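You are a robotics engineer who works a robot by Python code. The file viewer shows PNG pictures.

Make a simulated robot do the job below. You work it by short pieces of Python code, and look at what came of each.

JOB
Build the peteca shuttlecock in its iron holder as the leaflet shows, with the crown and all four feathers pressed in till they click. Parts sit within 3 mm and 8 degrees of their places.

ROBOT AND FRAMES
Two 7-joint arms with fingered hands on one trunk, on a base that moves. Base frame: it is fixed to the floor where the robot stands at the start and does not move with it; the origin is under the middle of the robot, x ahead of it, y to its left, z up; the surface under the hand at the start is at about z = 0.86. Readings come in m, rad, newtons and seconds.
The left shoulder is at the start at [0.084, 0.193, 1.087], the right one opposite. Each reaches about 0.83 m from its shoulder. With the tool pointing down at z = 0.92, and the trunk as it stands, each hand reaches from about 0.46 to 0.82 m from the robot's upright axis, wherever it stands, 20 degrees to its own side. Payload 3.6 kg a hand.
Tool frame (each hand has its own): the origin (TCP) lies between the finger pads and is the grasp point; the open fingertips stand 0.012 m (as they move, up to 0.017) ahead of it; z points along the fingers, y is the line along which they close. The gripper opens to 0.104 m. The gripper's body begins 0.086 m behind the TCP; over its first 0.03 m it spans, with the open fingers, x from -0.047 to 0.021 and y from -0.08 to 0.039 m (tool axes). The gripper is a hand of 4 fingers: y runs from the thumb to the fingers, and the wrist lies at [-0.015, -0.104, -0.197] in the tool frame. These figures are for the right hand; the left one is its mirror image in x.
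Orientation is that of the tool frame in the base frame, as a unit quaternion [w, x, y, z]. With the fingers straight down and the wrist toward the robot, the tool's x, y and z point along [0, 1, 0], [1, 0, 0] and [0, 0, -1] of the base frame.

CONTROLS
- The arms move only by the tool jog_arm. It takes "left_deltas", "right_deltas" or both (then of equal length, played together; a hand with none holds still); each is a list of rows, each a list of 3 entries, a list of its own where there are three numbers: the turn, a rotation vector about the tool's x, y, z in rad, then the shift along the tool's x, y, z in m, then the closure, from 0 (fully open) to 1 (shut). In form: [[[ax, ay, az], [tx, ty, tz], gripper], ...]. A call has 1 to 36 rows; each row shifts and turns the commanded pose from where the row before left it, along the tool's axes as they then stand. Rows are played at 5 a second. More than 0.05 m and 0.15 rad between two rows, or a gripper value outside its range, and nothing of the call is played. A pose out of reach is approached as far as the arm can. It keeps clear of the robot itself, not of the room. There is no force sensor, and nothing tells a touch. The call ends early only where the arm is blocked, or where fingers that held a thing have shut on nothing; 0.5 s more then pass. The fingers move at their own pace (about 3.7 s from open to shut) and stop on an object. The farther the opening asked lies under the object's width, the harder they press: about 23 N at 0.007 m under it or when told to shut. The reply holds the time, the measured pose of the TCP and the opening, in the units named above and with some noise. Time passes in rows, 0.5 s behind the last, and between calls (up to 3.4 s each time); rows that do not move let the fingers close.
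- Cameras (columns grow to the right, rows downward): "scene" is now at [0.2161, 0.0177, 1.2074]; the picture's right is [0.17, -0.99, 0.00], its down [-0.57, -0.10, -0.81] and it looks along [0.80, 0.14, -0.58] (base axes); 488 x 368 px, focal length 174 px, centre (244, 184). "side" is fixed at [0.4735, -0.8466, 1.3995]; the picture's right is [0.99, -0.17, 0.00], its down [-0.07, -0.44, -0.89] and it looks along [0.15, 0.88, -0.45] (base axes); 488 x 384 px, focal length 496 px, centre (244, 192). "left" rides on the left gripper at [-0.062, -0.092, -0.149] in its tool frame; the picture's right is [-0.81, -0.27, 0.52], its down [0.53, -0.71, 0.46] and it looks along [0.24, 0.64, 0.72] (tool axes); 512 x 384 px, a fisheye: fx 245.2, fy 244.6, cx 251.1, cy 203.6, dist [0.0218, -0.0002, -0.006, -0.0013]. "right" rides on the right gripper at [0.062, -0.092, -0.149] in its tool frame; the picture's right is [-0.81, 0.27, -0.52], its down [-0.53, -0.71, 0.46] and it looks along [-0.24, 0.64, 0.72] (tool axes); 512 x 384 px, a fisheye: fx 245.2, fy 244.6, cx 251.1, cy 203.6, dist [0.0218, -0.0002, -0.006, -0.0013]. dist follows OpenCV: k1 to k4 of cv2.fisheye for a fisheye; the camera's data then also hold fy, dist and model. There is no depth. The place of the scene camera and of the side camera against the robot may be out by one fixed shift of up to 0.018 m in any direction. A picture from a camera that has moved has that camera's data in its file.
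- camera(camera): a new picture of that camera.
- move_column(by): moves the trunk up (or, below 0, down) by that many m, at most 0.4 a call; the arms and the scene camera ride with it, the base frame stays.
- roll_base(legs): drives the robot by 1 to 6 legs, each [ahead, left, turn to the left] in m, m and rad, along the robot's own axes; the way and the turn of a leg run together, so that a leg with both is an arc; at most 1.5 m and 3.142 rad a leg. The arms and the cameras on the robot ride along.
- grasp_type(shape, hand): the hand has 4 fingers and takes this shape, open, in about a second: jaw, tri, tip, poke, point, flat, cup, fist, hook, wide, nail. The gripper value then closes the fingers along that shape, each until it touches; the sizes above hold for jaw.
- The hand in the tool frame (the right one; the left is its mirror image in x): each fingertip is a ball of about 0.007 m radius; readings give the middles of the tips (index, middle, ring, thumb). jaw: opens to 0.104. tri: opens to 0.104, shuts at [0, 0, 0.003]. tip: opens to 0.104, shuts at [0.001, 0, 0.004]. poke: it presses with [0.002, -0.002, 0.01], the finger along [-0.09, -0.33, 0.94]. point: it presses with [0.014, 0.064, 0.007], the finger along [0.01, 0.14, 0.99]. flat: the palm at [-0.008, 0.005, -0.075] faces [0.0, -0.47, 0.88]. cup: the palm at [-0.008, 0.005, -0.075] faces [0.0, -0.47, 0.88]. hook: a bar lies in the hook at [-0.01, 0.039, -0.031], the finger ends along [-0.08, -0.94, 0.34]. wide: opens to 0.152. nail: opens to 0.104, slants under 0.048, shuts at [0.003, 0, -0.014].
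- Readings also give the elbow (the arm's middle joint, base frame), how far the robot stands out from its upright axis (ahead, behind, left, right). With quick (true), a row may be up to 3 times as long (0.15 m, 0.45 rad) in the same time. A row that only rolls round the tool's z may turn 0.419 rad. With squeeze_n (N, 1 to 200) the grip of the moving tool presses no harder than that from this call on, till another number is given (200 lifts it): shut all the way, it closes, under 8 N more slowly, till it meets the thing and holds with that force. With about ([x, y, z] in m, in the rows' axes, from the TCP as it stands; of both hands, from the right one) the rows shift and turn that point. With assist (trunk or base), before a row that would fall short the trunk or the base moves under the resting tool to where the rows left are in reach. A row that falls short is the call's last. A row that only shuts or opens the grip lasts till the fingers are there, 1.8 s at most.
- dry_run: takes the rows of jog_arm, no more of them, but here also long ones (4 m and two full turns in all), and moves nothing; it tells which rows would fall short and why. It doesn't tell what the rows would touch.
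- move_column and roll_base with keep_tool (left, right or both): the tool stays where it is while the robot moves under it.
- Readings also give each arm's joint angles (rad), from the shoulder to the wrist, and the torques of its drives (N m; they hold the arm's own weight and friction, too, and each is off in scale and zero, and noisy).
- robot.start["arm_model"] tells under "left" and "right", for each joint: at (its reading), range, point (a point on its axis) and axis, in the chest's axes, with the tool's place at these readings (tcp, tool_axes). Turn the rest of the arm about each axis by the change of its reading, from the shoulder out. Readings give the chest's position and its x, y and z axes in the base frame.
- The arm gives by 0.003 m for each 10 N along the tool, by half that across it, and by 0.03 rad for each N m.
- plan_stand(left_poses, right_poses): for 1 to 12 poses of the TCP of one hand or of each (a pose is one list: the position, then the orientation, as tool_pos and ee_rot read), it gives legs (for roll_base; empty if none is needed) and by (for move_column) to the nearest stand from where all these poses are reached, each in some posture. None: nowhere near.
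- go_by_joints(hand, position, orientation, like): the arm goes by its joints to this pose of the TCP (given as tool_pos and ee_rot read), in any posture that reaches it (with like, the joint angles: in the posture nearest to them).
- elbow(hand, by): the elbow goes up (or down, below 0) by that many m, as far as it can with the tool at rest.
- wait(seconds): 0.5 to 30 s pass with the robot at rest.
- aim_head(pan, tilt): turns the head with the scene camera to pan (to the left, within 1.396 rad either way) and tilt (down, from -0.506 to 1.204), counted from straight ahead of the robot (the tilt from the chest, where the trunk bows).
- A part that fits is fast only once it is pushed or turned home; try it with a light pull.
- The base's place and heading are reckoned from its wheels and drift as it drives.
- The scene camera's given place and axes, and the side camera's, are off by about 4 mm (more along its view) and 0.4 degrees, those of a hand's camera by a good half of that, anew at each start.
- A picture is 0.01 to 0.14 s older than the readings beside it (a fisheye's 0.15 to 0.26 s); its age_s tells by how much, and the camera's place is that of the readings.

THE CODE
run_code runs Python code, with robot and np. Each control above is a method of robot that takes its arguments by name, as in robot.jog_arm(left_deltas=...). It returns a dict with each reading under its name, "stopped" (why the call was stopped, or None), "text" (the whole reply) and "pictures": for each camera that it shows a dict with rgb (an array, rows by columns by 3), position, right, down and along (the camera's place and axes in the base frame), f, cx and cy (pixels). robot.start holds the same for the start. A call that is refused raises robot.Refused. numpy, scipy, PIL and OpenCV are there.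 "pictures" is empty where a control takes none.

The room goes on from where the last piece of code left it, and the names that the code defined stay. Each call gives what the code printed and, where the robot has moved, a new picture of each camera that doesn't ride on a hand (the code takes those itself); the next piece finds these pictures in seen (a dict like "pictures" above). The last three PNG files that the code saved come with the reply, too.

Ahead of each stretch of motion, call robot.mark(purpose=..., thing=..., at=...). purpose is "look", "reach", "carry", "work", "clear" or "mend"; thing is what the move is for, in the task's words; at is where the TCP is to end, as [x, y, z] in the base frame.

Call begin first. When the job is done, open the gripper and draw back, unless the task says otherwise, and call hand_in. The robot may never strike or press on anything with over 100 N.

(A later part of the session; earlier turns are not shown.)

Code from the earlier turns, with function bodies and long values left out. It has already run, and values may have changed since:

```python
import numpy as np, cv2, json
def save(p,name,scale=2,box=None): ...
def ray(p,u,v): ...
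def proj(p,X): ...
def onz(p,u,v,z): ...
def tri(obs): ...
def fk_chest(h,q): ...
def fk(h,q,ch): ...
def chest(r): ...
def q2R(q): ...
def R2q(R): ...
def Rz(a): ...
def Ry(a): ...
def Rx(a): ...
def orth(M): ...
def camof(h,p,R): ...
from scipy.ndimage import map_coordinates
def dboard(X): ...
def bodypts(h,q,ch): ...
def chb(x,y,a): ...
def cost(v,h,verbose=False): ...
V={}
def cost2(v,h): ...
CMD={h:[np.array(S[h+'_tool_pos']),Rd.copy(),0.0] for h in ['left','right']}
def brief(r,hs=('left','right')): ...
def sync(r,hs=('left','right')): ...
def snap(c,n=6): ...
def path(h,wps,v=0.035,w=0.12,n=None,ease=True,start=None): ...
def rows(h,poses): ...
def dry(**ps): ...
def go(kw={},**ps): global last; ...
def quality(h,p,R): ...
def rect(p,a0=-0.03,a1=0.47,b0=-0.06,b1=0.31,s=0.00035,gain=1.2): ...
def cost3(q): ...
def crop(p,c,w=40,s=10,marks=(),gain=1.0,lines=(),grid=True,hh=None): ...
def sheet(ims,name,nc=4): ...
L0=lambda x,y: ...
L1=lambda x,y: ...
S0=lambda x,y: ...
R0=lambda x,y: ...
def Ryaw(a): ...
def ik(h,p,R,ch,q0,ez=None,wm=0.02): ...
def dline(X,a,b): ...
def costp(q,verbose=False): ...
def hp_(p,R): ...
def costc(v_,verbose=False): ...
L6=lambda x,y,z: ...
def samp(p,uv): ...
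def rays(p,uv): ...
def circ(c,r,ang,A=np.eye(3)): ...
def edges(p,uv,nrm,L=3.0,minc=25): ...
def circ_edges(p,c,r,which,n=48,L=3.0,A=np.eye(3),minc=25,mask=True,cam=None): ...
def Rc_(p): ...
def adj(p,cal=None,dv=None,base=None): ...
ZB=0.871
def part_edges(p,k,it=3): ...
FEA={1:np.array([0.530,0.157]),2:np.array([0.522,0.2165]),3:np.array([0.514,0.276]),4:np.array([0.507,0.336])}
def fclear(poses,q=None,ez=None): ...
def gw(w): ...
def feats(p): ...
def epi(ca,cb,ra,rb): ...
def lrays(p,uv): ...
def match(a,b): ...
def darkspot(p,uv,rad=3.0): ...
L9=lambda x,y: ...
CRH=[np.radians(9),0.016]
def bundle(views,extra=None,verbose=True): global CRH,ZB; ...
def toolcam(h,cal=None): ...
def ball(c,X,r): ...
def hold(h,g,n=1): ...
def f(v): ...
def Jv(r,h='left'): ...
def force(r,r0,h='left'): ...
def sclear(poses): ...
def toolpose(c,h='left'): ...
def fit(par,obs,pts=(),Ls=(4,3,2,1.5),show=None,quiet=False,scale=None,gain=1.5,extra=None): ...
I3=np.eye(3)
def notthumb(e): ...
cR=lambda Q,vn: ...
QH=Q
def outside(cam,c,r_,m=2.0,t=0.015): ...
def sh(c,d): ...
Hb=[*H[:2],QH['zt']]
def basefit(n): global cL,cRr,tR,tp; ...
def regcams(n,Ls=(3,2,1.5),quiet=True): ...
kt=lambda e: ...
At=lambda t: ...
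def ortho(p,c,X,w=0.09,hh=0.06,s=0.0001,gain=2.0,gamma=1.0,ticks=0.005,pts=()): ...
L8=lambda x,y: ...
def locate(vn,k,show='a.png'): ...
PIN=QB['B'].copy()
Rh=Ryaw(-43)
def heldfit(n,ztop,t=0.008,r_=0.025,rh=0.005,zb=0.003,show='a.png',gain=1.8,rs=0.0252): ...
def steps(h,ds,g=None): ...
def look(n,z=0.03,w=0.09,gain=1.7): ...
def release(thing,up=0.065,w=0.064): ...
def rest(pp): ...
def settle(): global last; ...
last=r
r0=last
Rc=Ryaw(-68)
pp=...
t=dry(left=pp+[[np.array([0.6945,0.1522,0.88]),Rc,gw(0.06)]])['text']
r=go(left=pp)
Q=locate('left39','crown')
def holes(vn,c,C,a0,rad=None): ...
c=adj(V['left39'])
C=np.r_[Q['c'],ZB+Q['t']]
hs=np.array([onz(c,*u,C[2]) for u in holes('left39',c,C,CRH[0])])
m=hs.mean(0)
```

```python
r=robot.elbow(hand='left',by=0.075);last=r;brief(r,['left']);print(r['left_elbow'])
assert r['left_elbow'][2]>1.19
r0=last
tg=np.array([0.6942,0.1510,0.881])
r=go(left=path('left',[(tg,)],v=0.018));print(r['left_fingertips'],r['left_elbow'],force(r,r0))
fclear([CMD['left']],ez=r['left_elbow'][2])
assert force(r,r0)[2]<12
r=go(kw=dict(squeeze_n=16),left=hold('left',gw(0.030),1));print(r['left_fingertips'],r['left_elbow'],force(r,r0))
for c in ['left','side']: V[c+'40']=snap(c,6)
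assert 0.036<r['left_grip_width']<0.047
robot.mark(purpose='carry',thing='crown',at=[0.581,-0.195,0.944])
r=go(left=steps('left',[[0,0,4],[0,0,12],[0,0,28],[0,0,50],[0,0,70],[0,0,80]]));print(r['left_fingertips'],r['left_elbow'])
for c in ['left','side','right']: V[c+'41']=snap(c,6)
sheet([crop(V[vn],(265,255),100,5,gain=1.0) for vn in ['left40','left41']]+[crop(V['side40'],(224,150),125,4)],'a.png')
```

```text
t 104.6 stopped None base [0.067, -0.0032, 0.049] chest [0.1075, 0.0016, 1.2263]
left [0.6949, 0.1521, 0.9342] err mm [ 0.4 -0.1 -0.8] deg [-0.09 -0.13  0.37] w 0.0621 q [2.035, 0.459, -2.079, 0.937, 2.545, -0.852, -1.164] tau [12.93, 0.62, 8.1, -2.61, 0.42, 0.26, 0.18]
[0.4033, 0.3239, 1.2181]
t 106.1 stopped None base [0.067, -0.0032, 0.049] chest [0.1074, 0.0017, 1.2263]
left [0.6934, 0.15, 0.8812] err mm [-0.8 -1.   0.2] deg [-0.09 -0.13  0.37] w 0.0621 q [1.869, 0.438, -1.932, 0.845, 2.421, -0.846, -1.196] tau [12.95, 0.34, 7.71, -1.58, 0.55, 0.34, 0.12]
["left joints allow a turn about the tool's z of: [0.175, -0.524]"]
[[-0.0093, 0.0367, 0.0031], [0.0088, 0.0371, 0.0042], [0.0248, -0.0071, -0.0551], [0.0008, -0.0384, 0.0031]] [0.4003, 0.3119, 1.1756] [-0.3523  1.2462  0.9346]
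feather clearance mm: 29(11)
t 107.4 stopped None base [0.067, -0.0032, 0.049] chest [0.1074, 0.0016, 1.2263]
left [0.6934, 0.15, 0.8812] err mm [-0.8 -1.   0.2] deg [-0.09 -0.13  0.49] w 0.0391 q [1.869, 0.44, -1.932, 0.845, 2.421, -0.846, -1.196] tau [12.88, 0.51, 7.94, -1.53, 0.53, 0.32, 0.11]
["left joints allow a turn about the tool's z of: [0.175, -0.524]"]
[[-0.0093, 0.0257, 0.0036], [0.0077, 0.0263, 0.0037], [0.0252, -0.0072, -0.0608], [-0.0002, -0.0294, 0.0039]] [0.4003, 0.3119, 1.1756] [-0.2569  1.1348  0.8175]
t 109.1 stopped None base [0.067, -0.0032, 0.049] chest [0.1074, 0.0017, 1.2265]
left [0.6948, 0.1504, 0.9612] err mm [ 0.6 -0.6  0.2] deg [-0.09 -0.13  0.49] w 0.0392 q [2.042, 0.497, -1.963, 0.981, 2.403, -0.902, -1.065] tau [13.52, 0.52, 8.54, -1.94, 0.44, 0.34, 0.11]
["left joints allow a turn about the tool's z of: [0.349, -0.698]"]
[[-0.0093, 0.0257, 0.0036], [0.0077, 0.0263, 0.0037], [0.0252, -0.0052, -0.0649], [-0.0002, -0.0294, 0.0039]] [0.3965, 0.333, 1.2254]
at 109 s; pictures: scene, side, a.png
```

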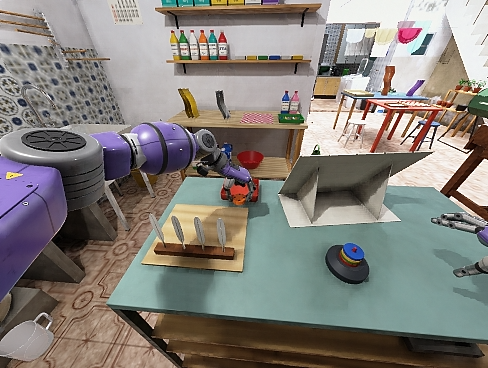

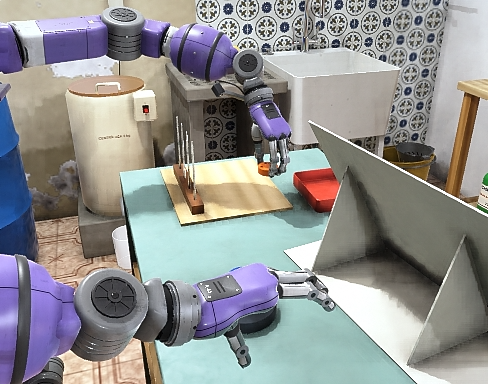

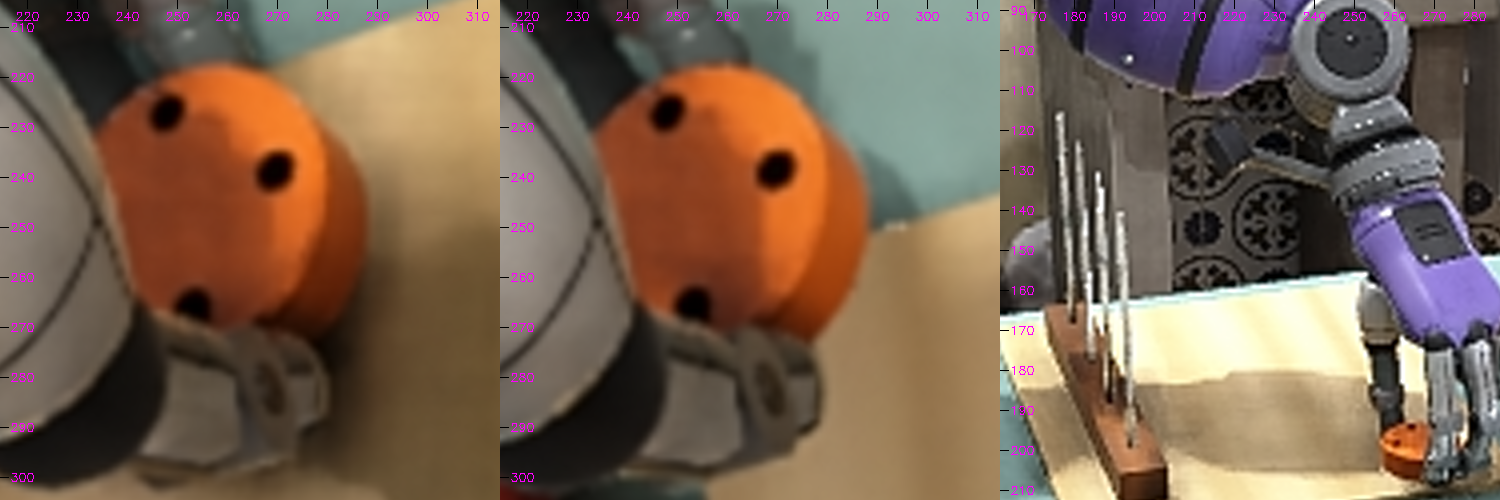

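```python
pp=rest(path('left',[([0.675,0.13,1.0],Ryaw(-65)),([0.632,0.06,1.018],Ryaw(-58)),([0.598,-0.05,1.018],Ryaw(-50)),([0.5818,-0.192,0.995],Rh),([0.5818,-0.1955,0.9615],Rh)],v=0.036))
fclear(pp,ez=1.19);sclear(pp);t=dry(left=pp)['text'];assert 'every row' in t
r=go(left=pp);print(r['left_fingertips'],r['left_elbow'])
look(42)
# where the pin's tip is against the blue disc, from the pictures taken before
c38,r38=adj(V['left38']),adj(V['right38'])
par=dict(dl=(np.zeros(3),0.001),dr=([0.0003,0.001,-0.0005],0.0005),rs=(0.0245,0.0003),z=(PIN[2]+0.027,0.001))
obs=[('left38',lambda Q:(sh(c38,Q['dl']),[*PIN[:2],Q['z']],Q['rs'],I3),'all',dict(keep=kt)),('right38',lambda Q:(sh(r38,Q['dr']),[*PIN[:2],Q['z']],Q['rs'],I3),'all',dict(minc=5)),('right38',lambda Q:(sh(r38,Q['dr']),Hb,QH['R'],I3),'near',{})]
Q38=fit(par,obs,Ls=(3,2,1.5))
sheet([crop(V['left38'],(283,264),30,16,marks=proj(sh(c38,Q38['dl']),[PIN+[0,0,0.04],[*PIN[:2],Q38['z']]]),gain=1.5),ortho(V['right38'],sh(r38,Q38['dr']),PIN+[0,0,0.033],0.024,0.024,0.00005,pts=[PIN+[0,0,0.04]],ticks=0.001)],'a.png')
```

```text
feather clearance mm: 87(11) 98(11) 95(4) 74(4) 72(4) 88(4) 113(10) 115(10) 119(14) 119(14) 121(14) 123(14) 122(14) 122(14) 122(14) 122(14)
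stand clearance [127, 119, 107, 88, 71, 64, 68, 80, 94, 109, 124, 134, 137, 139, 140, 140]
every row is in reach
left fingertips at the last pose, as now bent (base frame): [[0.595, -0.22, 0.957], [0.606, -0.208, 0.958], [0.595, -0.174, 1.026], [0.56, -0.176, 0.958]]
t 112.5 stopped None base [0.067, -0.0032, 0.049] chest [0.1075, 0.0016, 1.2261]
left [0.5821, -0.1947, 0.9611] err mm [ 0.3  0.8 -0.4] deg [-0.11 -0.05 -0.23] w 0.0371 q [2.046, -0.093, -1.859, 1.339, 1.215, -0.808, 0.855] tau [11.26, 0.98, 9.71, -1.25, -0.52, 0.67, 0.11]
["left joints allow a turn about the tool's z of: [1.222, -1.047]"]
[[-0.0093, 0.0252, 0.0047], [0.009, 0.0263, 0.0043], [0.0247, -0.0046, -0.0652], [0.0017, -0.0282, 0.0032]] [0.4274, 0.152, 1.2267]
dl [ 0.52 -0.93 -2.57] +- [0.44 0.2  0.75]
dr [-0.14  1.05 -0.06] +- [0.24 0.25 0.36]
rs 24.93 +- 0.1
z 938.55 +- 0.24
at 112 s; pictures: scene, side, b.png, a.png
```

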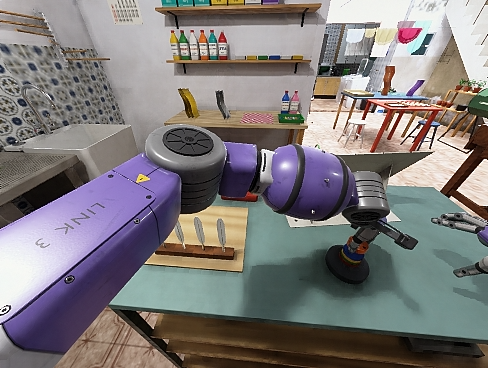

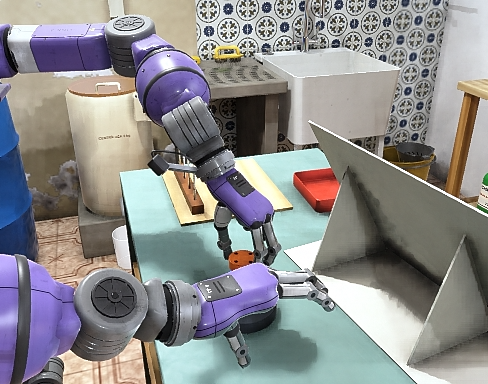

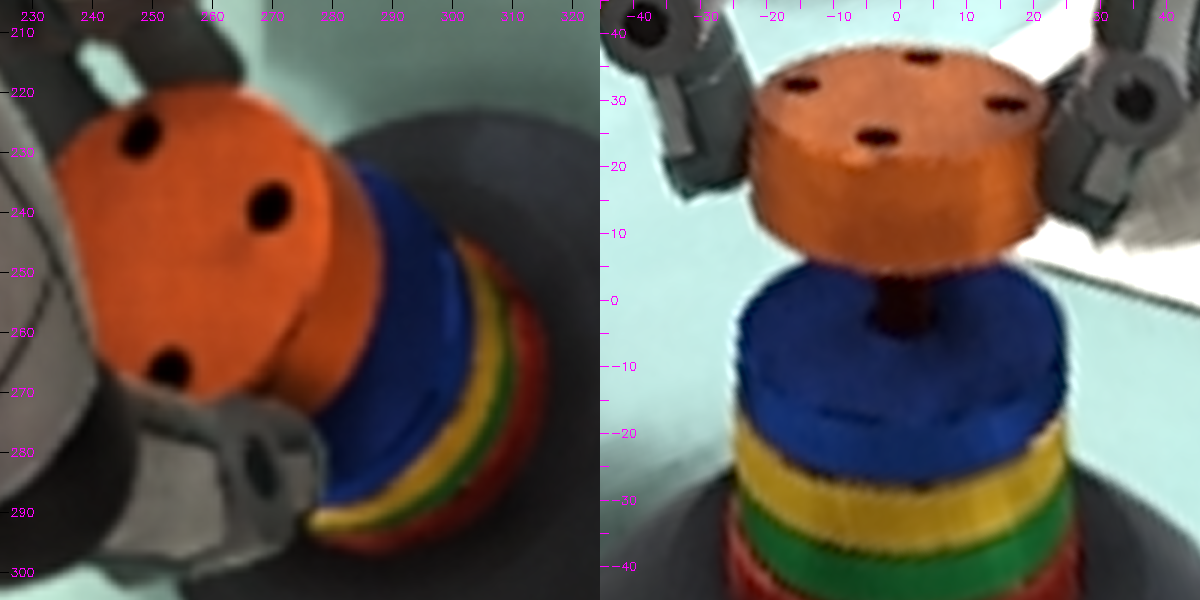

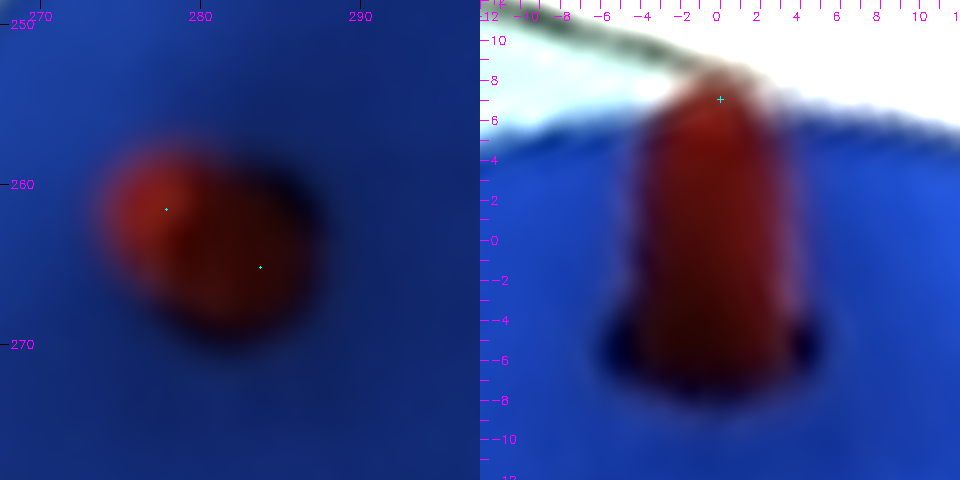

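```python
ZBL=0.9383
def spot(p,c,X,rad=0.0048,it=4):
    """middle of a dark hole, worked out in the horizontal plane through X; returns pixel"""
    Y=p['f32']@np.array([.299,.587,.114],np.float32);X=np.array(X,float)
    g=np.arange(-rad,rad+1e-6,0.0002);dx,dy=np.meshgrid(g,g);m=np.hypot(dx,dy)<=rad;D=np.stack([dx[m],dy[m],0*dx[m]],1)
    for i in range(it):
        uv=proj(c,X+D);y=map_coordinates(Y,[uv[:,1],uv[:,0]],order=1);hi=np.percentile(y,80);lo=y.min()
        w=np.clip((hi-y)/(hi-lo)-0.3,0,0.4);X=X+w@D/w.sum()
    return proj(c,X)
def crownfit(n,held=True,hl=(1,2,3),a0=34.4,zb=0.005,C0=None,show='a.png',hr=(0,1,2,3)):
    ln,rn='left%d'%n,'right%d'%n;cL,cRr=adj(V[ln]),adj(V[rn]);tp,tR=toolpose(cL);t=0.015;r_=0.0225
    b0=tp+tR@[0,-0.002,zb] if C0 is None else np.array(C0)-[0,0,t]
    par=dict(dl=(np.zeros(3),0.001),dr=([0.0003,0.001,-0.0005],0.0005),D=(b0+[0,0,t],0.003),tilt=([0,0],0.06),r=(r_,0.0003),t=(t,0.0005),rs=(0.0245,0.0003),a=(np.radians(a0),0.05),rho=(0.016,0.0002))
    bot=lambda Q:Q['D']-Q['t']*At(Q['tilt'])[:,2];ST=np.r_[PIN[:2],ZBL]
    CL=lambda Q:sh(cL,Q['dl']);CR=lambda Q:sh(cRr,Q['dr'])
    fing=proj(cRr,tp+tR@[-0.005,0.027,-0.003]);nf=lambda e:np.linalg.norm(e-fing,axis=1)>7
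    nt=notthumb if held else kt
    obs=[(ln,lambda Q:(CL(Q),Q['D'],Q['r'],At(Q['tilt'])),'all',dict(keep=nt,minc=5)),
    (ln,lambda Q:(CL(Q),bot(Q),Q['r'],At(Q['tilt'])),'near',dict(keep=nt)),
    (ln,lambda Q:(CL(Q),ST-[0,0,0.0092],Q['rs'],I3),'near',dict(keep=nt,L=2)),
    (rn,lambda Q:(CR(Q),Q['D'],Q['r'],At(Q['tilt'])),'all',dict(minc=5,keep=nf,L=2)),
    (rn,lambda Q:(CR(Q),bot(Q),Q['r'],At(Q['tilt'])),'near',dict(keep=nf)),
    (rn,lambda Q:(CR(Q),ST,Q['rs'],I3),'all',dict(minc=5,L=2,keep=outside(cRr,b0,r_,2,t))),
    (rn,lambda Q:(CR(Q),ST-[0,0,0.0092],Q['rs'],I3),'near',dict(L=2)),
    (rn,lambda Q:(CR(Q),Hb,QH['R'],I3),'near',{})]
    Q=fit(par,obs,Ls=(3,2,1.5),quiet=True)
    HP_=lambda Q,k:circ(Q['D'],Q['rho'],np.array([Q['a']+k*np.pi/2]),At(Q['tilt']))[0]
    pts=[(ln,lambda Q,k=k:(CL(Q),HP_(Q,k)),spot(V[ln],CL(Q),HP_(Q,k)),0.25) for k in hl]+[(rn,lambda Q,k=k:(CR(Q),HP_(Q,k)),spot(V[rn],CR(Q),HP_(Q,k)),0.25) for k in hr]
    par['D']=(Q['D'],0.003)
    Q=fit(par,obs,pts,Ls=(2,1.5,1.2),show=show,gain=1.3,scale=700)
    print('bottom - blue top mm',(bot(Q)-ST)*1000,'tilt deg',np.degrees(Q['tilt']),'in tool',tR.T@(bot(Q)-tp-Q['dl'])*1000,'angle',np.degrees(Q['a']));return Q
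Q=crownfit(42,hl=(2,3))
```

```text
dl [-1.03 -0.56 -0.51] +- [0.29 0.19 0.52]
dr [0.25 0.82 0.6 ] +- [0.18 0.17 0.18]
D [ 578.6  -194.64  972.31] +- [0.17 0.16 0.15]
tilt [-11.04  25.6 ] +- [3.56 3.66]
r 21.97 +- 0.09
t 15.54 +- 0.11
rs 24.41 +- 0.07
a 617.41 +- 6.91
rho 15.83 +- 0.11
bottom - blue top mm [-0.6821 -0.1057 18.4779] tilt deg [-0.6327  1.4668] in tool [-0.6992 -3.6698  3.8398] angle 35.374819286312
at 112 s; pictures: a.png
```

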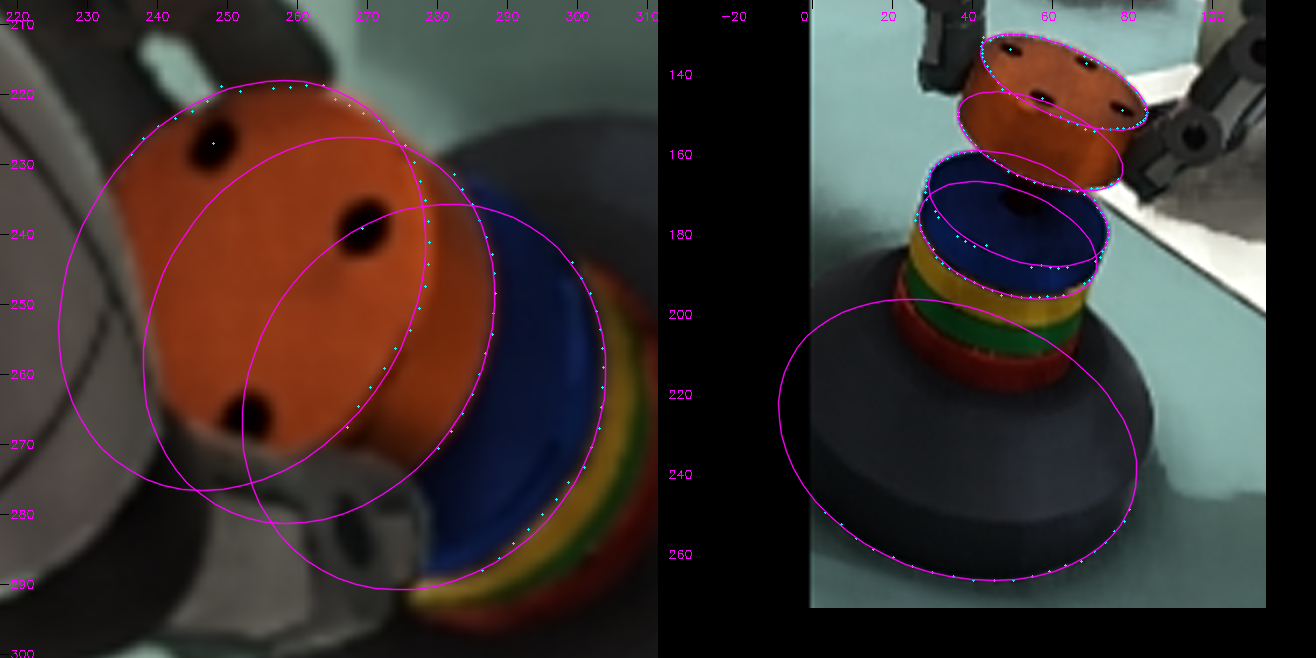

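```python
robot.mark(purpose='work',thing='crown',at=[0.5825,-0.1954,0.942])
r0=last
r=go(left=steps('left',[[0.7,0.1,z] for z in [-1.5,-4,-7,-10,-12.5,-14.5,-15]]));print(r['left_fingertips'],force(r,r0))
look(43);Q=crownfit(43,hl=(2,3),zb=0.004,show=None)
```

```text
t 114.3 stopped None base [0.067, -0.0032, 0.049] chest [0.1075, 0.0016, 1.2259]
left [0.5824, -0.1965, 0.947] err mm [-0.1 -1.1  0.5] deg [-0.11 -0.05 -0.23] w 0.0374 q [1.854, -0.065, -1.658, 1.325, 1.037, -0.953, 0.759] tau [11.82, -0.4, 10.07, 0.71, -0.41, 0.66, 0.09]
["left joints allow a turn about the tool's z of: [1.047, -1.047]"]
[[-0.009, 0.0239, 0.0043], [0.009, 0.0249, 0.0033], [0.0247, -0.0046, -0.0652], [-0.0002, -0.0289, 0.0029]] [ 2.8264 -1.0242 -2.9405]
dl [-0.04 -2.17 -0.51] +- [0.34 0.22 0.57]
dr [ 0.65  0.98 -0.56] +- [0.19 0.19 0.22]
D [ 578.95 -195.22  958.18] +- [0.18 0.18 0.16]
tilt [-17.67  24.58] +- [4.18 3.96]
r 21.93 +- 0.09
t 15.62 +- 0.12
rs 24.37 +- 0.1
a 641.45 +- 6.89
rho 15.91 +- 0.11
bottom - blue top mm [-0.3246 -0.7895  4.2673] tilt deg [-1.0122  1.4085] in tool [-1.1472 -4.1849  3.6159] angle 36.75235250202669
at 114 s; pictures: scene, side, b.png
```

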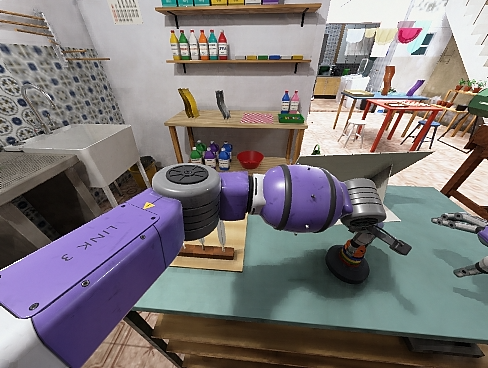

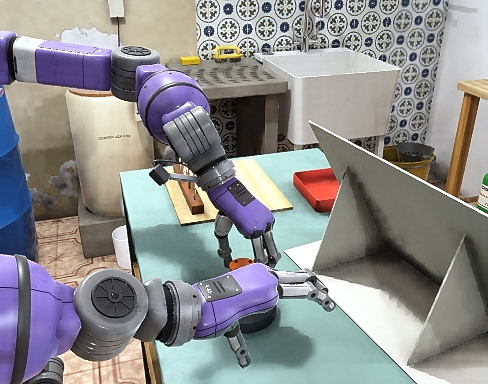

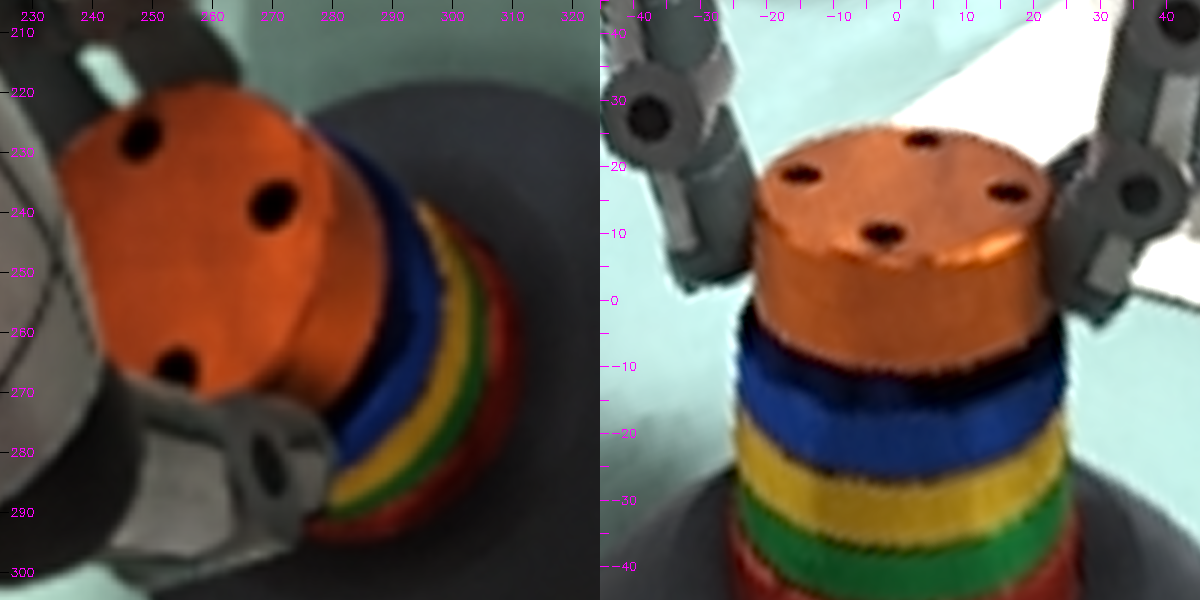

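```python
r0=last
r=go(left=steps('left',[[0.3,0.6,z] for z in [-1.5,-3.5,-5.5,-7.5,-8.8,-9]]));print(r['left_fingertips'],force(r,r0))
look(44);Q=crownfit(44,hl=(2,3),zb=0.003,show=None)
```

```text
t 115.6 stopped None base [0.067, -0.0032, 0.049] chest [0.1071, 0.0007, 1.2276]
left [0.5822, -0.1963, 0.9434] err mm [-0.6 -1.5  5.9] deg [-0.33 -0.39 -0.23] w 0.0375 q [1.796, -0.061, -1.599, 1.323, 0.983, -0.986, 0.728] tau [8.39, -0.32, 5.92, -0.34, -0.24, -0.45, -0.1]
["left joints allow a turn about the tool's z of: [1.047, -1.047]"]
[[-0.009, 0.0239, 0.0043], [0.0098, 0.0257, 0.0025], [0.0247, -0.0046, -0.0652], [-0.0002, -0.0289, 0.0029]] [-0.7232 -1.054   9.4068]
dl [-1.15 -1.06 -0.2 ] +- [0.34 0.28 0.55]
dr [ 1.13  0.99 -0.18] +- [0.19 0.2  0.22]
D [ 579.58 -193.6   953.99] +- [0.26 0.24 0.19]
tilt [-16.75  14.59] +- [3.9  3.82]
r 22.12 +- 0.09
t 15.75 +- 0.11
rs 24.46 +- 0.12
a 624.4 +- 6.84
rho 15.99 +- 0.11
bottom - blue top mm [ 0.4636  0.8446 -0.0607] tilt deg [-0.9599  0.8359] in tool [-0.4295 -3.6416  3.8042] angle 35.77521203585003
at 116 s; pictures: scene, side, b.png
```

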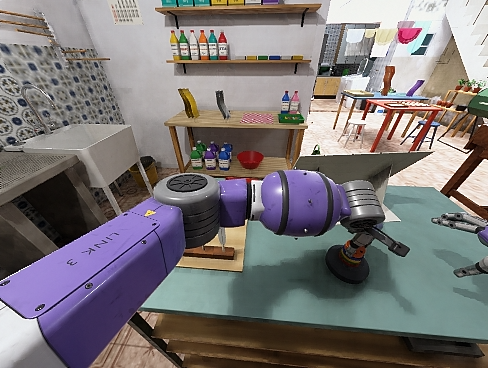

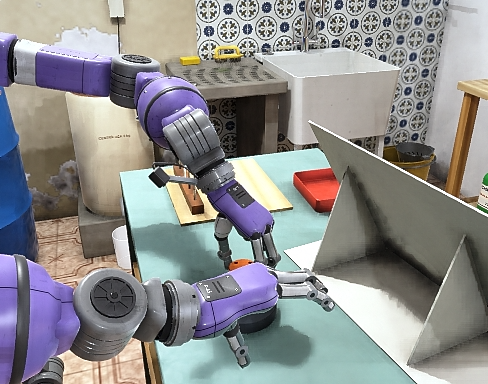

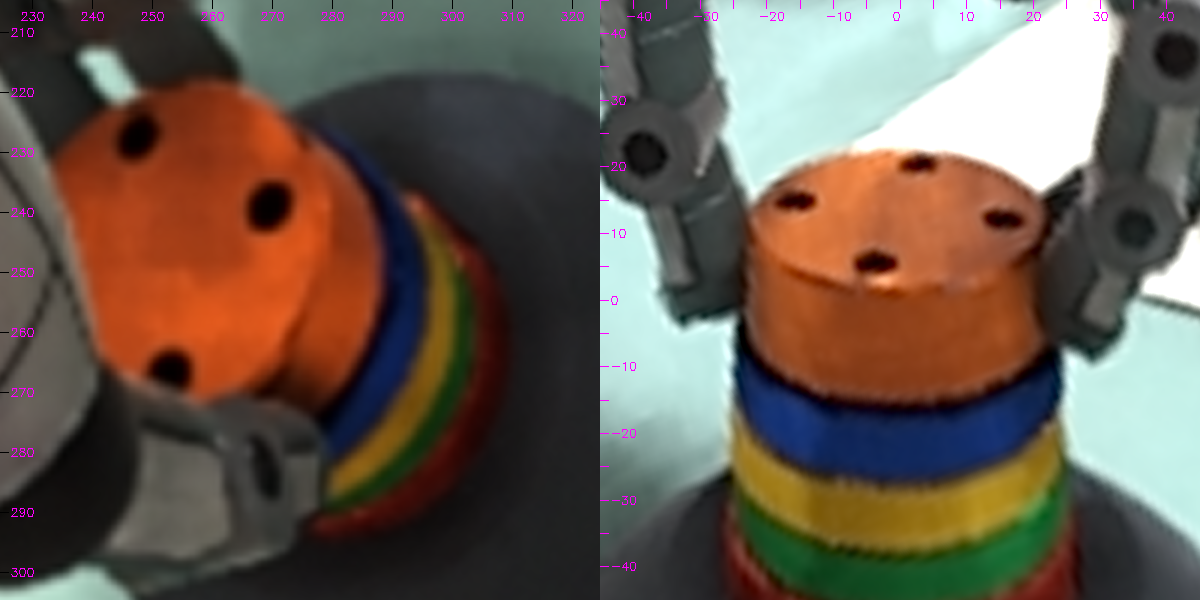

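```python
r=go(left=steps('left',[[0,0,z] for z in [-2,-4,-5.3,-5.5]]));print(r['left_fingertips'],force(r,r0))
for c in ['left','right']: V[c+'45']=snap(c,10)
Q=crownfit(45,hl=(2,3),zb=0.003,show=None)
r=go(left=steps('left',[[0,0,z] for z in [4,8,11.5,13.5,14.2,14.3]]));print(r['left_fingertips'],force(r,r0))
for c in ['left','right']: V[c+'46']=snap(c,10)
sheet([ortho(V['right%d'%n],adj(V['right%d'%n]),PIN+[0,0,0.015],0.07,0.09,0.00014,gain=1.7,gamma=0.8) for n in (44,45,46)],'a.png')
```

```text
t 116.6 stopped None base [0.067, -0.0032, 0.049] chest [0.1066, 0.0011, 1.2276]
left [0.5826, -0.1961, 0.9412] err mm [-0.2 -1.3  9.2] deg [-0.54 -0.48 -0.23] w 0.038 q [1.791, -0.063, -1.599, 1.319, 0.972, -0.981, 0.73] tau [6.61, -0.15, 1.84, -0.15, 0.68, -1.25, -0.11]
["left joints allow a turn about the tool's z of: [1.047, -1.047]"]
[[-0.009, 0.0239, 0.0043], [0.0092, 0.0246, 0.0032], [0.0247, -0.0046, -0.0652], [-0.0002, -0.0301, 0.0026]] [ 2.5438 -2.7955 15.1204]
dl [-0.98 -0.98  0.35] +- [0.34 0.24 0.56]
dr [ 1.01  0.9  -0.22] +- [0.2  0.2  0.25]
D [ 578.63 -194.68  954.57] +- [0.2  0.2  0.18]
tilt [-12.91  14.51] +- [3.9  3.81]
r 22.04 +- 0.09
t 15.63 +- 0.11
rs 24.46 +- 0.12
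a 622.71 +- 6.82
rho 15.92 +- 0.11
bottom - blue top mm [-0.4853 -0.1743  0.6434] tilt deg [-0.7397  0.8312] in tool [-0.6555 -4.648   1.3547] angle 35.67851966653051
t 118.0 stopped None base [0.067, -0.0032, 0.049] chest [0.1091, 0.0009, 1.2256]
left [0.5826, -0.1957, 0.9457] err mm [-0.2 -0.9 -0.6] deg [-0.11 -0.05 -0.08] w 0.0368 q [1.801, -0.061, -1.59, 1.325, 0.986, -0.998, 0.723] tau [11.63, -0.63, 9.89, 1.32, -0.33, 0.53, 0.01]
["left joints allow a turn about the tool's z of: [1.047, -1.047]"]
[[-0.009, 0.0239, 0.0043], [0.0085, 0.0253, 0.0046], [0.0247, -0.0046, -0.0652], [0.0004, -0.0293, 0.0032]] [ 1.0714 -0.7807 -0.401 ]
at 118 s; pictures: scene, side, a.png
```

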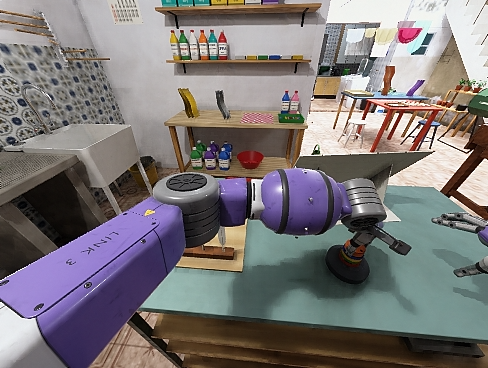

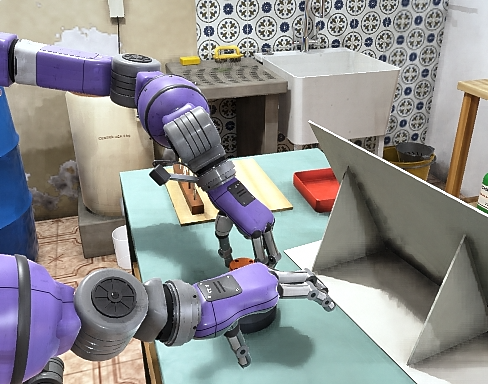

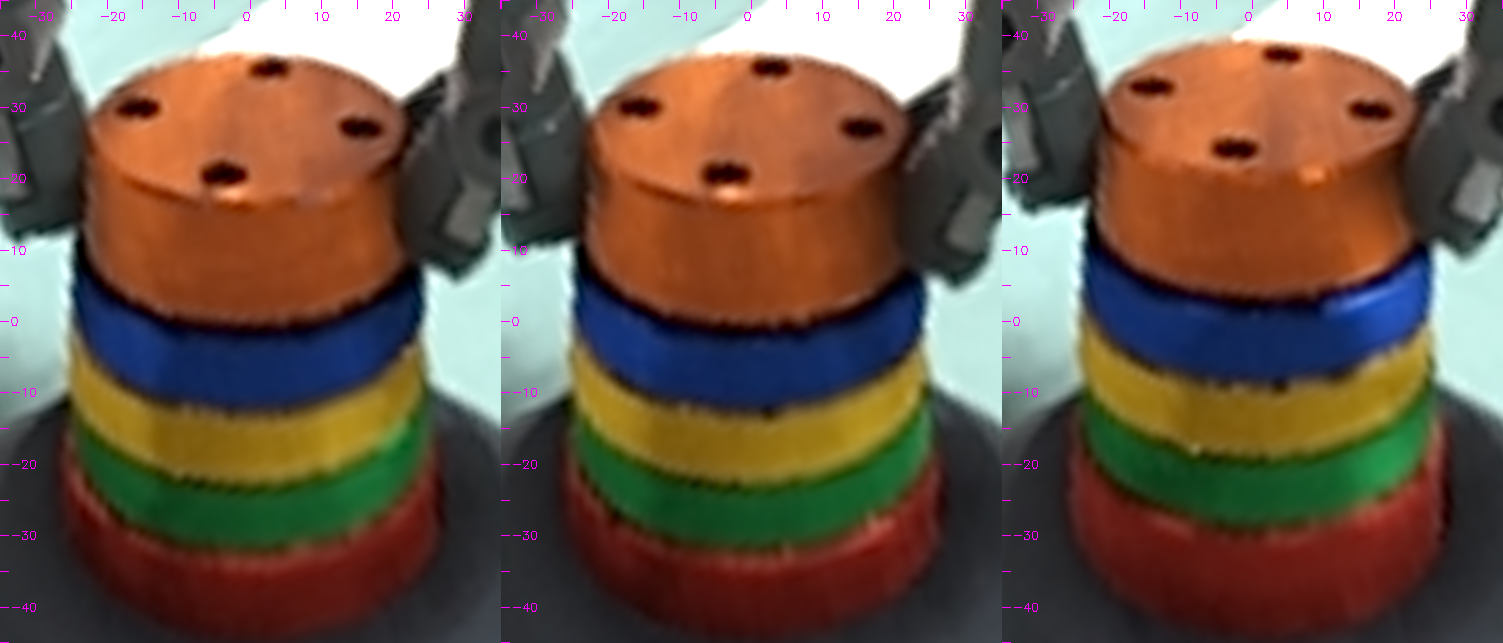

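```python
r=go(left=steps('left',[[0,0,z] for z in [-1.5,-3.5,-5]]));print(force(r,r0))
release('crown',up=0.065,w=0.056)
for c in ['left','right']: V[c+'47']=snap(c,14)
QC=crownfit(47,held=False,hl=(0,1,2,3),C0=[*PIN[:2],0.954],a0=35.7)
def plane(p,c,X,e,w=0.04,z0=0.885,z1=1.045,s=0.0002,gain=1.0,e2=np.array([0,0,1.])):
    a=np.arange(-w/2,w/2,s);b_=np.arange(z1,z0,-s);A,B_=np.meshgrid(a,b_)
    uv=proj(c,(np.r_[X[:2],0]+A[...,None]*e+B_[...,None]*e2).reshape(-1,3)).reshape(*A.shape,2).astype(np.float32)
    im=np.ascontiguousarray(np.clip(gain*cv2.remap(p['f32'],uv[...,0],uv[...,1],cv2.INTER_CUBIC),0,255).astype(np.uint8))
    for z in np.arange(0.8,1.2,0.01):
        v=int((z1-z)/s);cv2.line(im,(0,v),(6,v),(255,0,255),1);cv2.putText(im,'%d'%round(z*1000),(8,v+4),0,0.35,(255,0,255),1)
    for k in range(-8,9): u=int((k*0.005+w/2)/s);cv2.line(im,(u,0),(u,14 if k==0 else 7),(255,0,255),1)
    return im
er=np.array([np.sin(np.radians(7.8)),-np.cos(np.radians(7.8)),0])
sheet([plane(V[vn],adj(V[vn]),FEA[i],er) for vn,i in [('left0',4),('left0',3),('left0',2),('left0',1),('left40',1),('left39',1),('left34',2)]],'b.png',7)
```

```text
t 118.8 stopped None base [0.067, -0.0032, 0.049] chest [0.1087, 0.0008, 1.2257]
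left [0.5825, -0.1961, 0.9443] err mm [-0.3 -1.3  3. ] deg [-0.22 -0.35 -0.12] w 0.0368 q [1.794, -0.061, -1.592, 1.326, 0.979, -0.995, 0.728] tau [10.44, -0.42, 8.48, 0.8, -0.26, 0.07, -0.02]
["left joints allow a turn about the tool's z of: [1.047, -1.047]"]
[ 0.898  -1.5035  2.783 ]
t 121.5 stopped None base [0.067, -0.0032, 0.049] chest [0.1089, 0.0009, 1.226]
left [0.5817, -0.196, 1.0061] err mm [-1.1 -1.2 -0.2] deg [ 0.    0.   -0.08] w 0.0574 q [1.899, -0.056, -1.52, 1.36, 1.079, -1.087, 0.702] tau [11.76, -0.04, 10.61, 0.8, -0.39, 0.64, 0.07]
["left joints allow a turn about the tool's z of: [1.222, -1.047]"]
dl [-1.38 -1.71 -0.36] +- [0.27 0.16 0.59]
dr [0.05 1.02 0.03] +- [0.22 0.2  0.25]
D [ 578.87 -194.32  954.36] +- [0.18 0.15 0.19]
tilt [-9.3 20.5] +- [4.02 3.84]
r 22.44 +- 0.08
t 15.25 +- 0.11
rs 24.32 +- 0.1
a 614.76 +- 6.13
rho 15.98 +- 0.09
bottom - blue top mm [-0.3343  0.2444  0.8089] tilt deg [-0.5326  1.1748] in tool [-0.949  -3.3096 67.04  ] angle 35.22331127409244
at 122 s; pictures: scene, side, a.png, b.png
```

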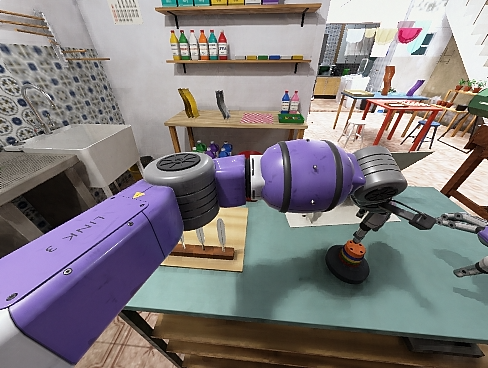

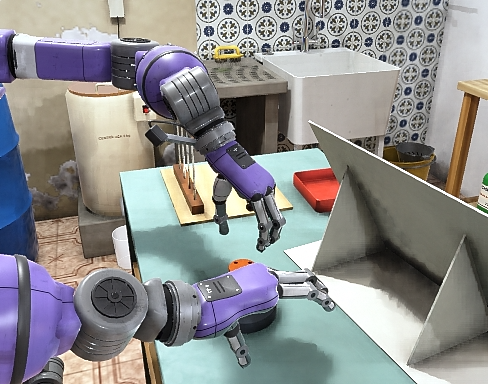

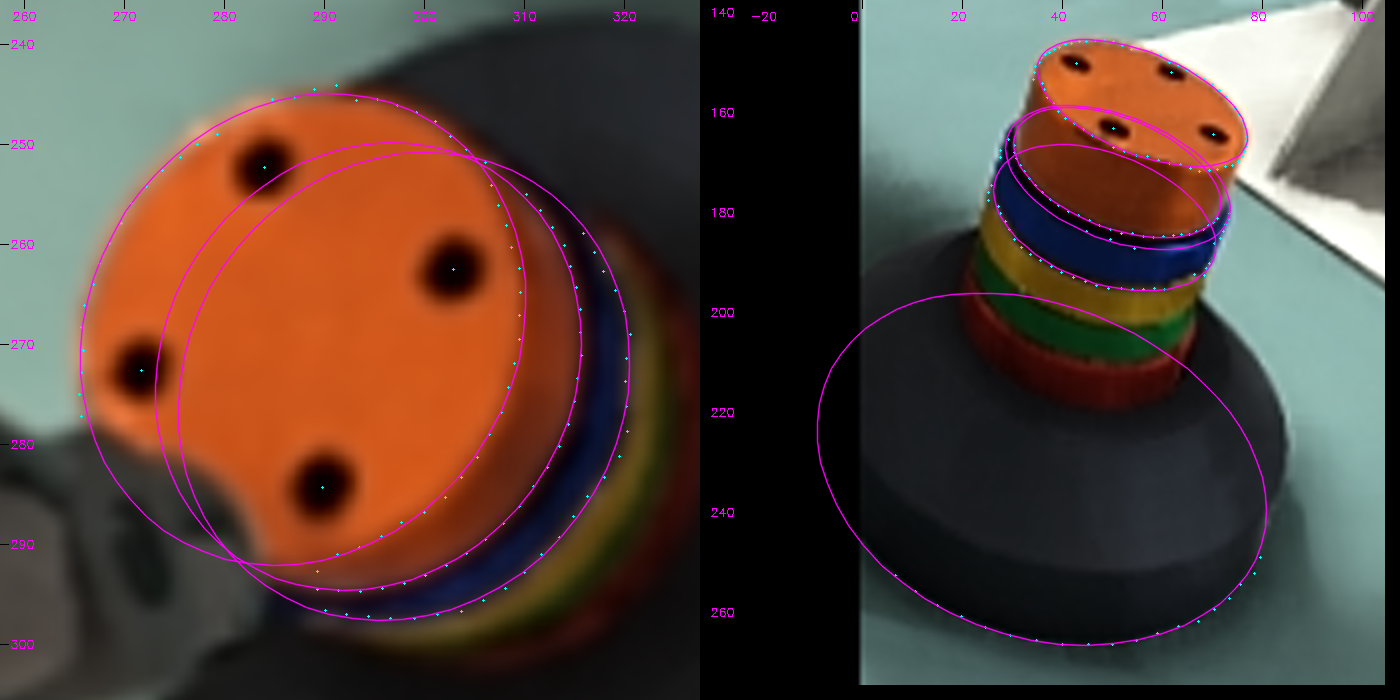

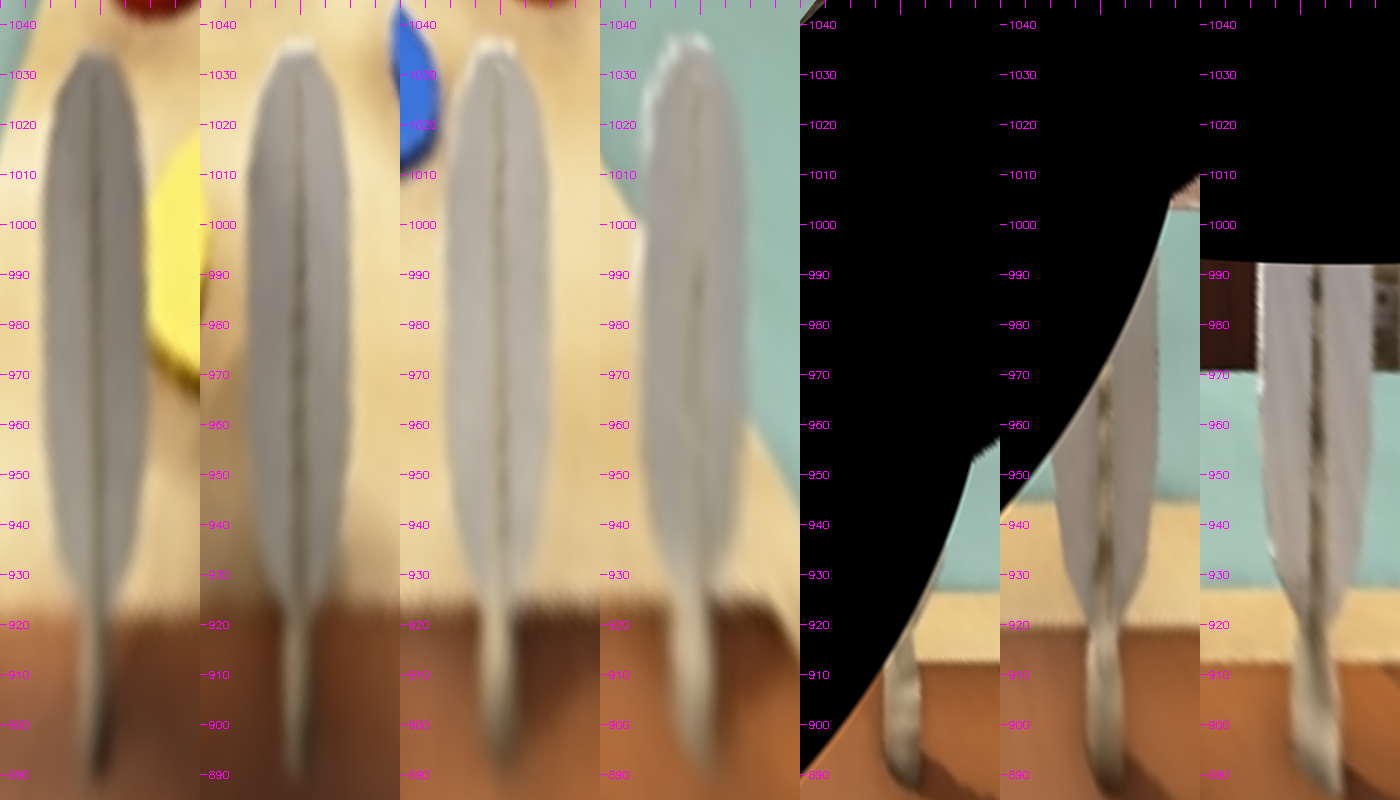

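```python
CR0=QC['D'].copy();CA=np.degrees(QC['a']);PSI=CA-90
Rk_=Ryaw(7.8)
F0={1:np.array([0.5286,0.1605]),2:np.array([0.5205,0.2200]),3:np.array([0.5122,0.2797]),4:np.array([0.5041,0.3391])}
robot.mark(purpose='reach',thing='first feather',at=[*map(float,F0[1]),1.021])
r=robot.grasp_type(shape='tip',hand='left');last=r;CMD['left'][2]=0.0;print(r['left_fingertips'],r['left_grip_width'])
def gw(w): return 1-w/0.104
pp=rest(path('left',[([0.56,-0.05,1.085],Ryaw(-22),0.35),([0.535,0.12,1.085],Ryaw(3),gw(0.03)),([*F0[1],1.055],Rk_,gw(0.03))],v=0.036))
sclear(pp);print(np.array([x[0] for x in pp]));t=dry(left=pp+[[np.array([*F0[1],1.02]),Rk_,gw(0.03)]])['text'];assert 'every row' in t
r=go(left=pp);print(r['left_fingertips'],r['left_elbow'])
for c in ['left','side']: V[c+'48']=snap(c,10)
c=adj(V['left48']);print(toolpose(c)[0])
def vane(X,e,top=1.035,ax=np.array([0,0,1.])):
    pr=[(0,4),(5,7),(10,9),(20,10.2),(35,10.6),(75,10.5),(95,9),(105,7),(115,2.75),(140,2.75)]
    T_=np.r_[X[:2],top] if len(X)==2 else np.array(X)
    return np.array([T_-ax*d/1000+e*w/1000 for d,w in pr[::-1]]+[T_-ax*d/1000-e*w/1000 for d,w in pr])
sheet([crop(V['left48'],(290,270),120,6,lines=[proj(c,vane(F0[1],er))]),crop(V['side48'],(192,135),60,12)],'a.png')
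```

```text
[[-0.0004, 0.0578, 0.0021], [0.009, -0.0036, -0.0426], [0.0255, -0.0078, -0.0551], [0.0002, -0.059, 0.0012]] 0.0897
stand clearance [123, 114, 104, 99, 96, 101, 120, 125, 143, 169, 196, 215, 223, 225, 225]
[[ 0.5813 -0.1853  1.0145]
 [ 0.578  -0.1649  1.0315]
 [ 0.5732 -0.135   1.0538]
 [ 0.5684 -0.1042  1.0715]
 [ 0.5635 -0.0726  1.0825]
 [ 0.5585 -0.0401  1.085 ]
 [ 0.5533 -0.0052  1.085 ]
 [ 0.5481  0.0311  1.085 ]
 [ 0.5429  0.0672  1.085 ]
 [ 0.5378  0.1015  1.085 ]
 [ 0.5331  0.1323  1.0812]
 [ 0.53    0.1517  1.064 ]
 [ 0.5288  0.1592  1.0563]
 [ 0.5286  0.1603  1.0552]
 [ 0.5286  0.1605  1.055 ]]
every row is in reach
left fingertips at the last pose, as now bent (base frame): [[0.586, 0.168, 1.018], [0.523, 0.169, 1.063], [0.518, 0.184, 1.076], [0.47, 0.152, 1.019]]
t 125.8 stopped None base [0.067, -0.0032, 0.049] chest [0.109, 0.0008, 1.2261]
left [0.5278, 0.1602, 1.0556] err mm [-0.8 -0.3  0.6] deg [-0.17  0.15  0.23] w 0.0319 q [1.983, 0.899, -1.45, 2.262, 1.012, -1.578, 1.426] tau [8.5, 0.65, 9.85, -0.05, -0.75, 0.19, 0.05]
["left joints allow a turn about the tool's z of: [4.014, -1.745]"]
[[-0.0005, 0.022, 0.0039], [0.0091, -0.0035, -0.0473], [0.0251, -0.0068, -0.0552], [0.0005, -0.0222, 0.0032]] [0.3214, 0.4276, 1.2229]
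[0.5271 0.1608 1.0546]
at 126 s; pictures: scene, side, a.png
```

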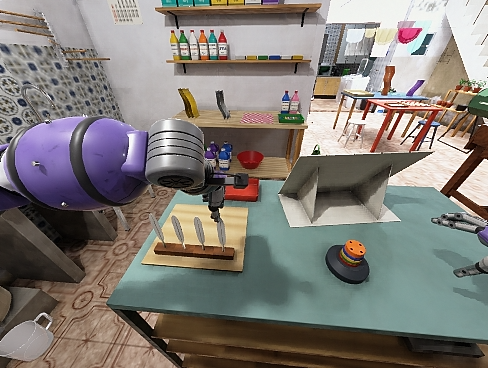

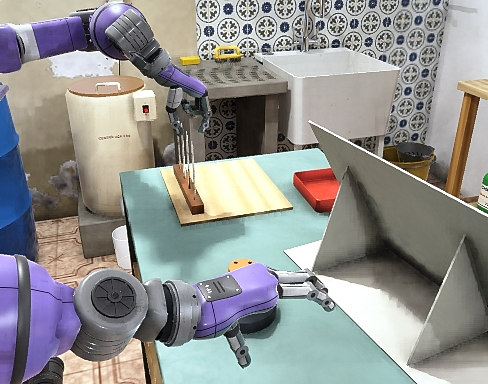

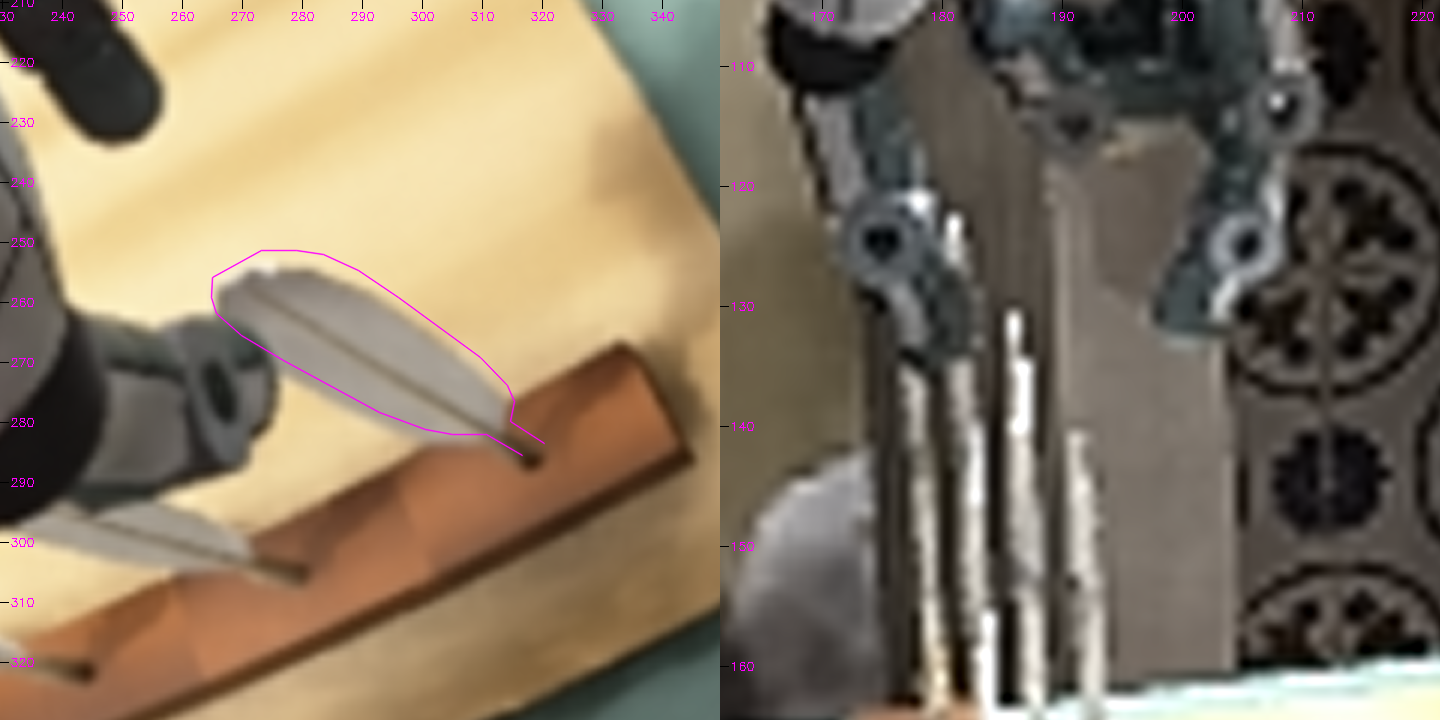

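```python
def vanemid(vn,X,e,zs,c=None,half=0.0105):
    p=V[vn];c=c or adj(p);out=[]
    from scipy.ndimage import gaussian_filter1d
    for z in zs:
        a=np.arange(-0.018,0.018,0.0001);pr=0
        for dz in np.linspace(-0.004,0.004,9): pr=pr+samp(p,proj(c,np.r_[X[:2],z+dz]+a[:,None]*e))/9
        g=np.linalg.norm(gaussian_filter1d(pr,4,axis=0,order=1),axis=1)
        l=a[np.argmax(g*(np.abs(a+half)<0.005))];r_=a[np.argmax(g*(np.abs(a-half)<0.005))]
        rid=gaussian_filter1d(pr[:,2],6,order=2);k=a[np.argmax(rid*(np.abs(a)<0.005))]
        out.append([z,(l+r_)/2*1000,(r_-l)*1000,k*1000])
    return np.array(out)
print(vanemid('left48',F0[1],er,[1.02,1.005,0.99,0.97,0.95]))
for i,uv in [(1,(318.3,286)),(2,(279.5,305.3)),(3,(243.5,321.7))]: print(i,onz(adj(V['left48']),*uv,0.896))
```

```text
[[ 1.02  -0.8   14.4    5.   ]
 [ 1.005 -1.1   19.2   -2.2  ]
 [ 0.99  -3.35  24.1   -2.4  ]
 [ 0.97  -2.35  21.7   -2.3  ]
 [ 0.95  -2.75  20.5   -2.1  ]]
1 [0.5263 0.161  0.896 ]
2 [0.5183 0.2197 0.896 ]
3 [0.5095 0.2798 0.896 ]
at 126 s; pictures: none, as the robot has not moved
```

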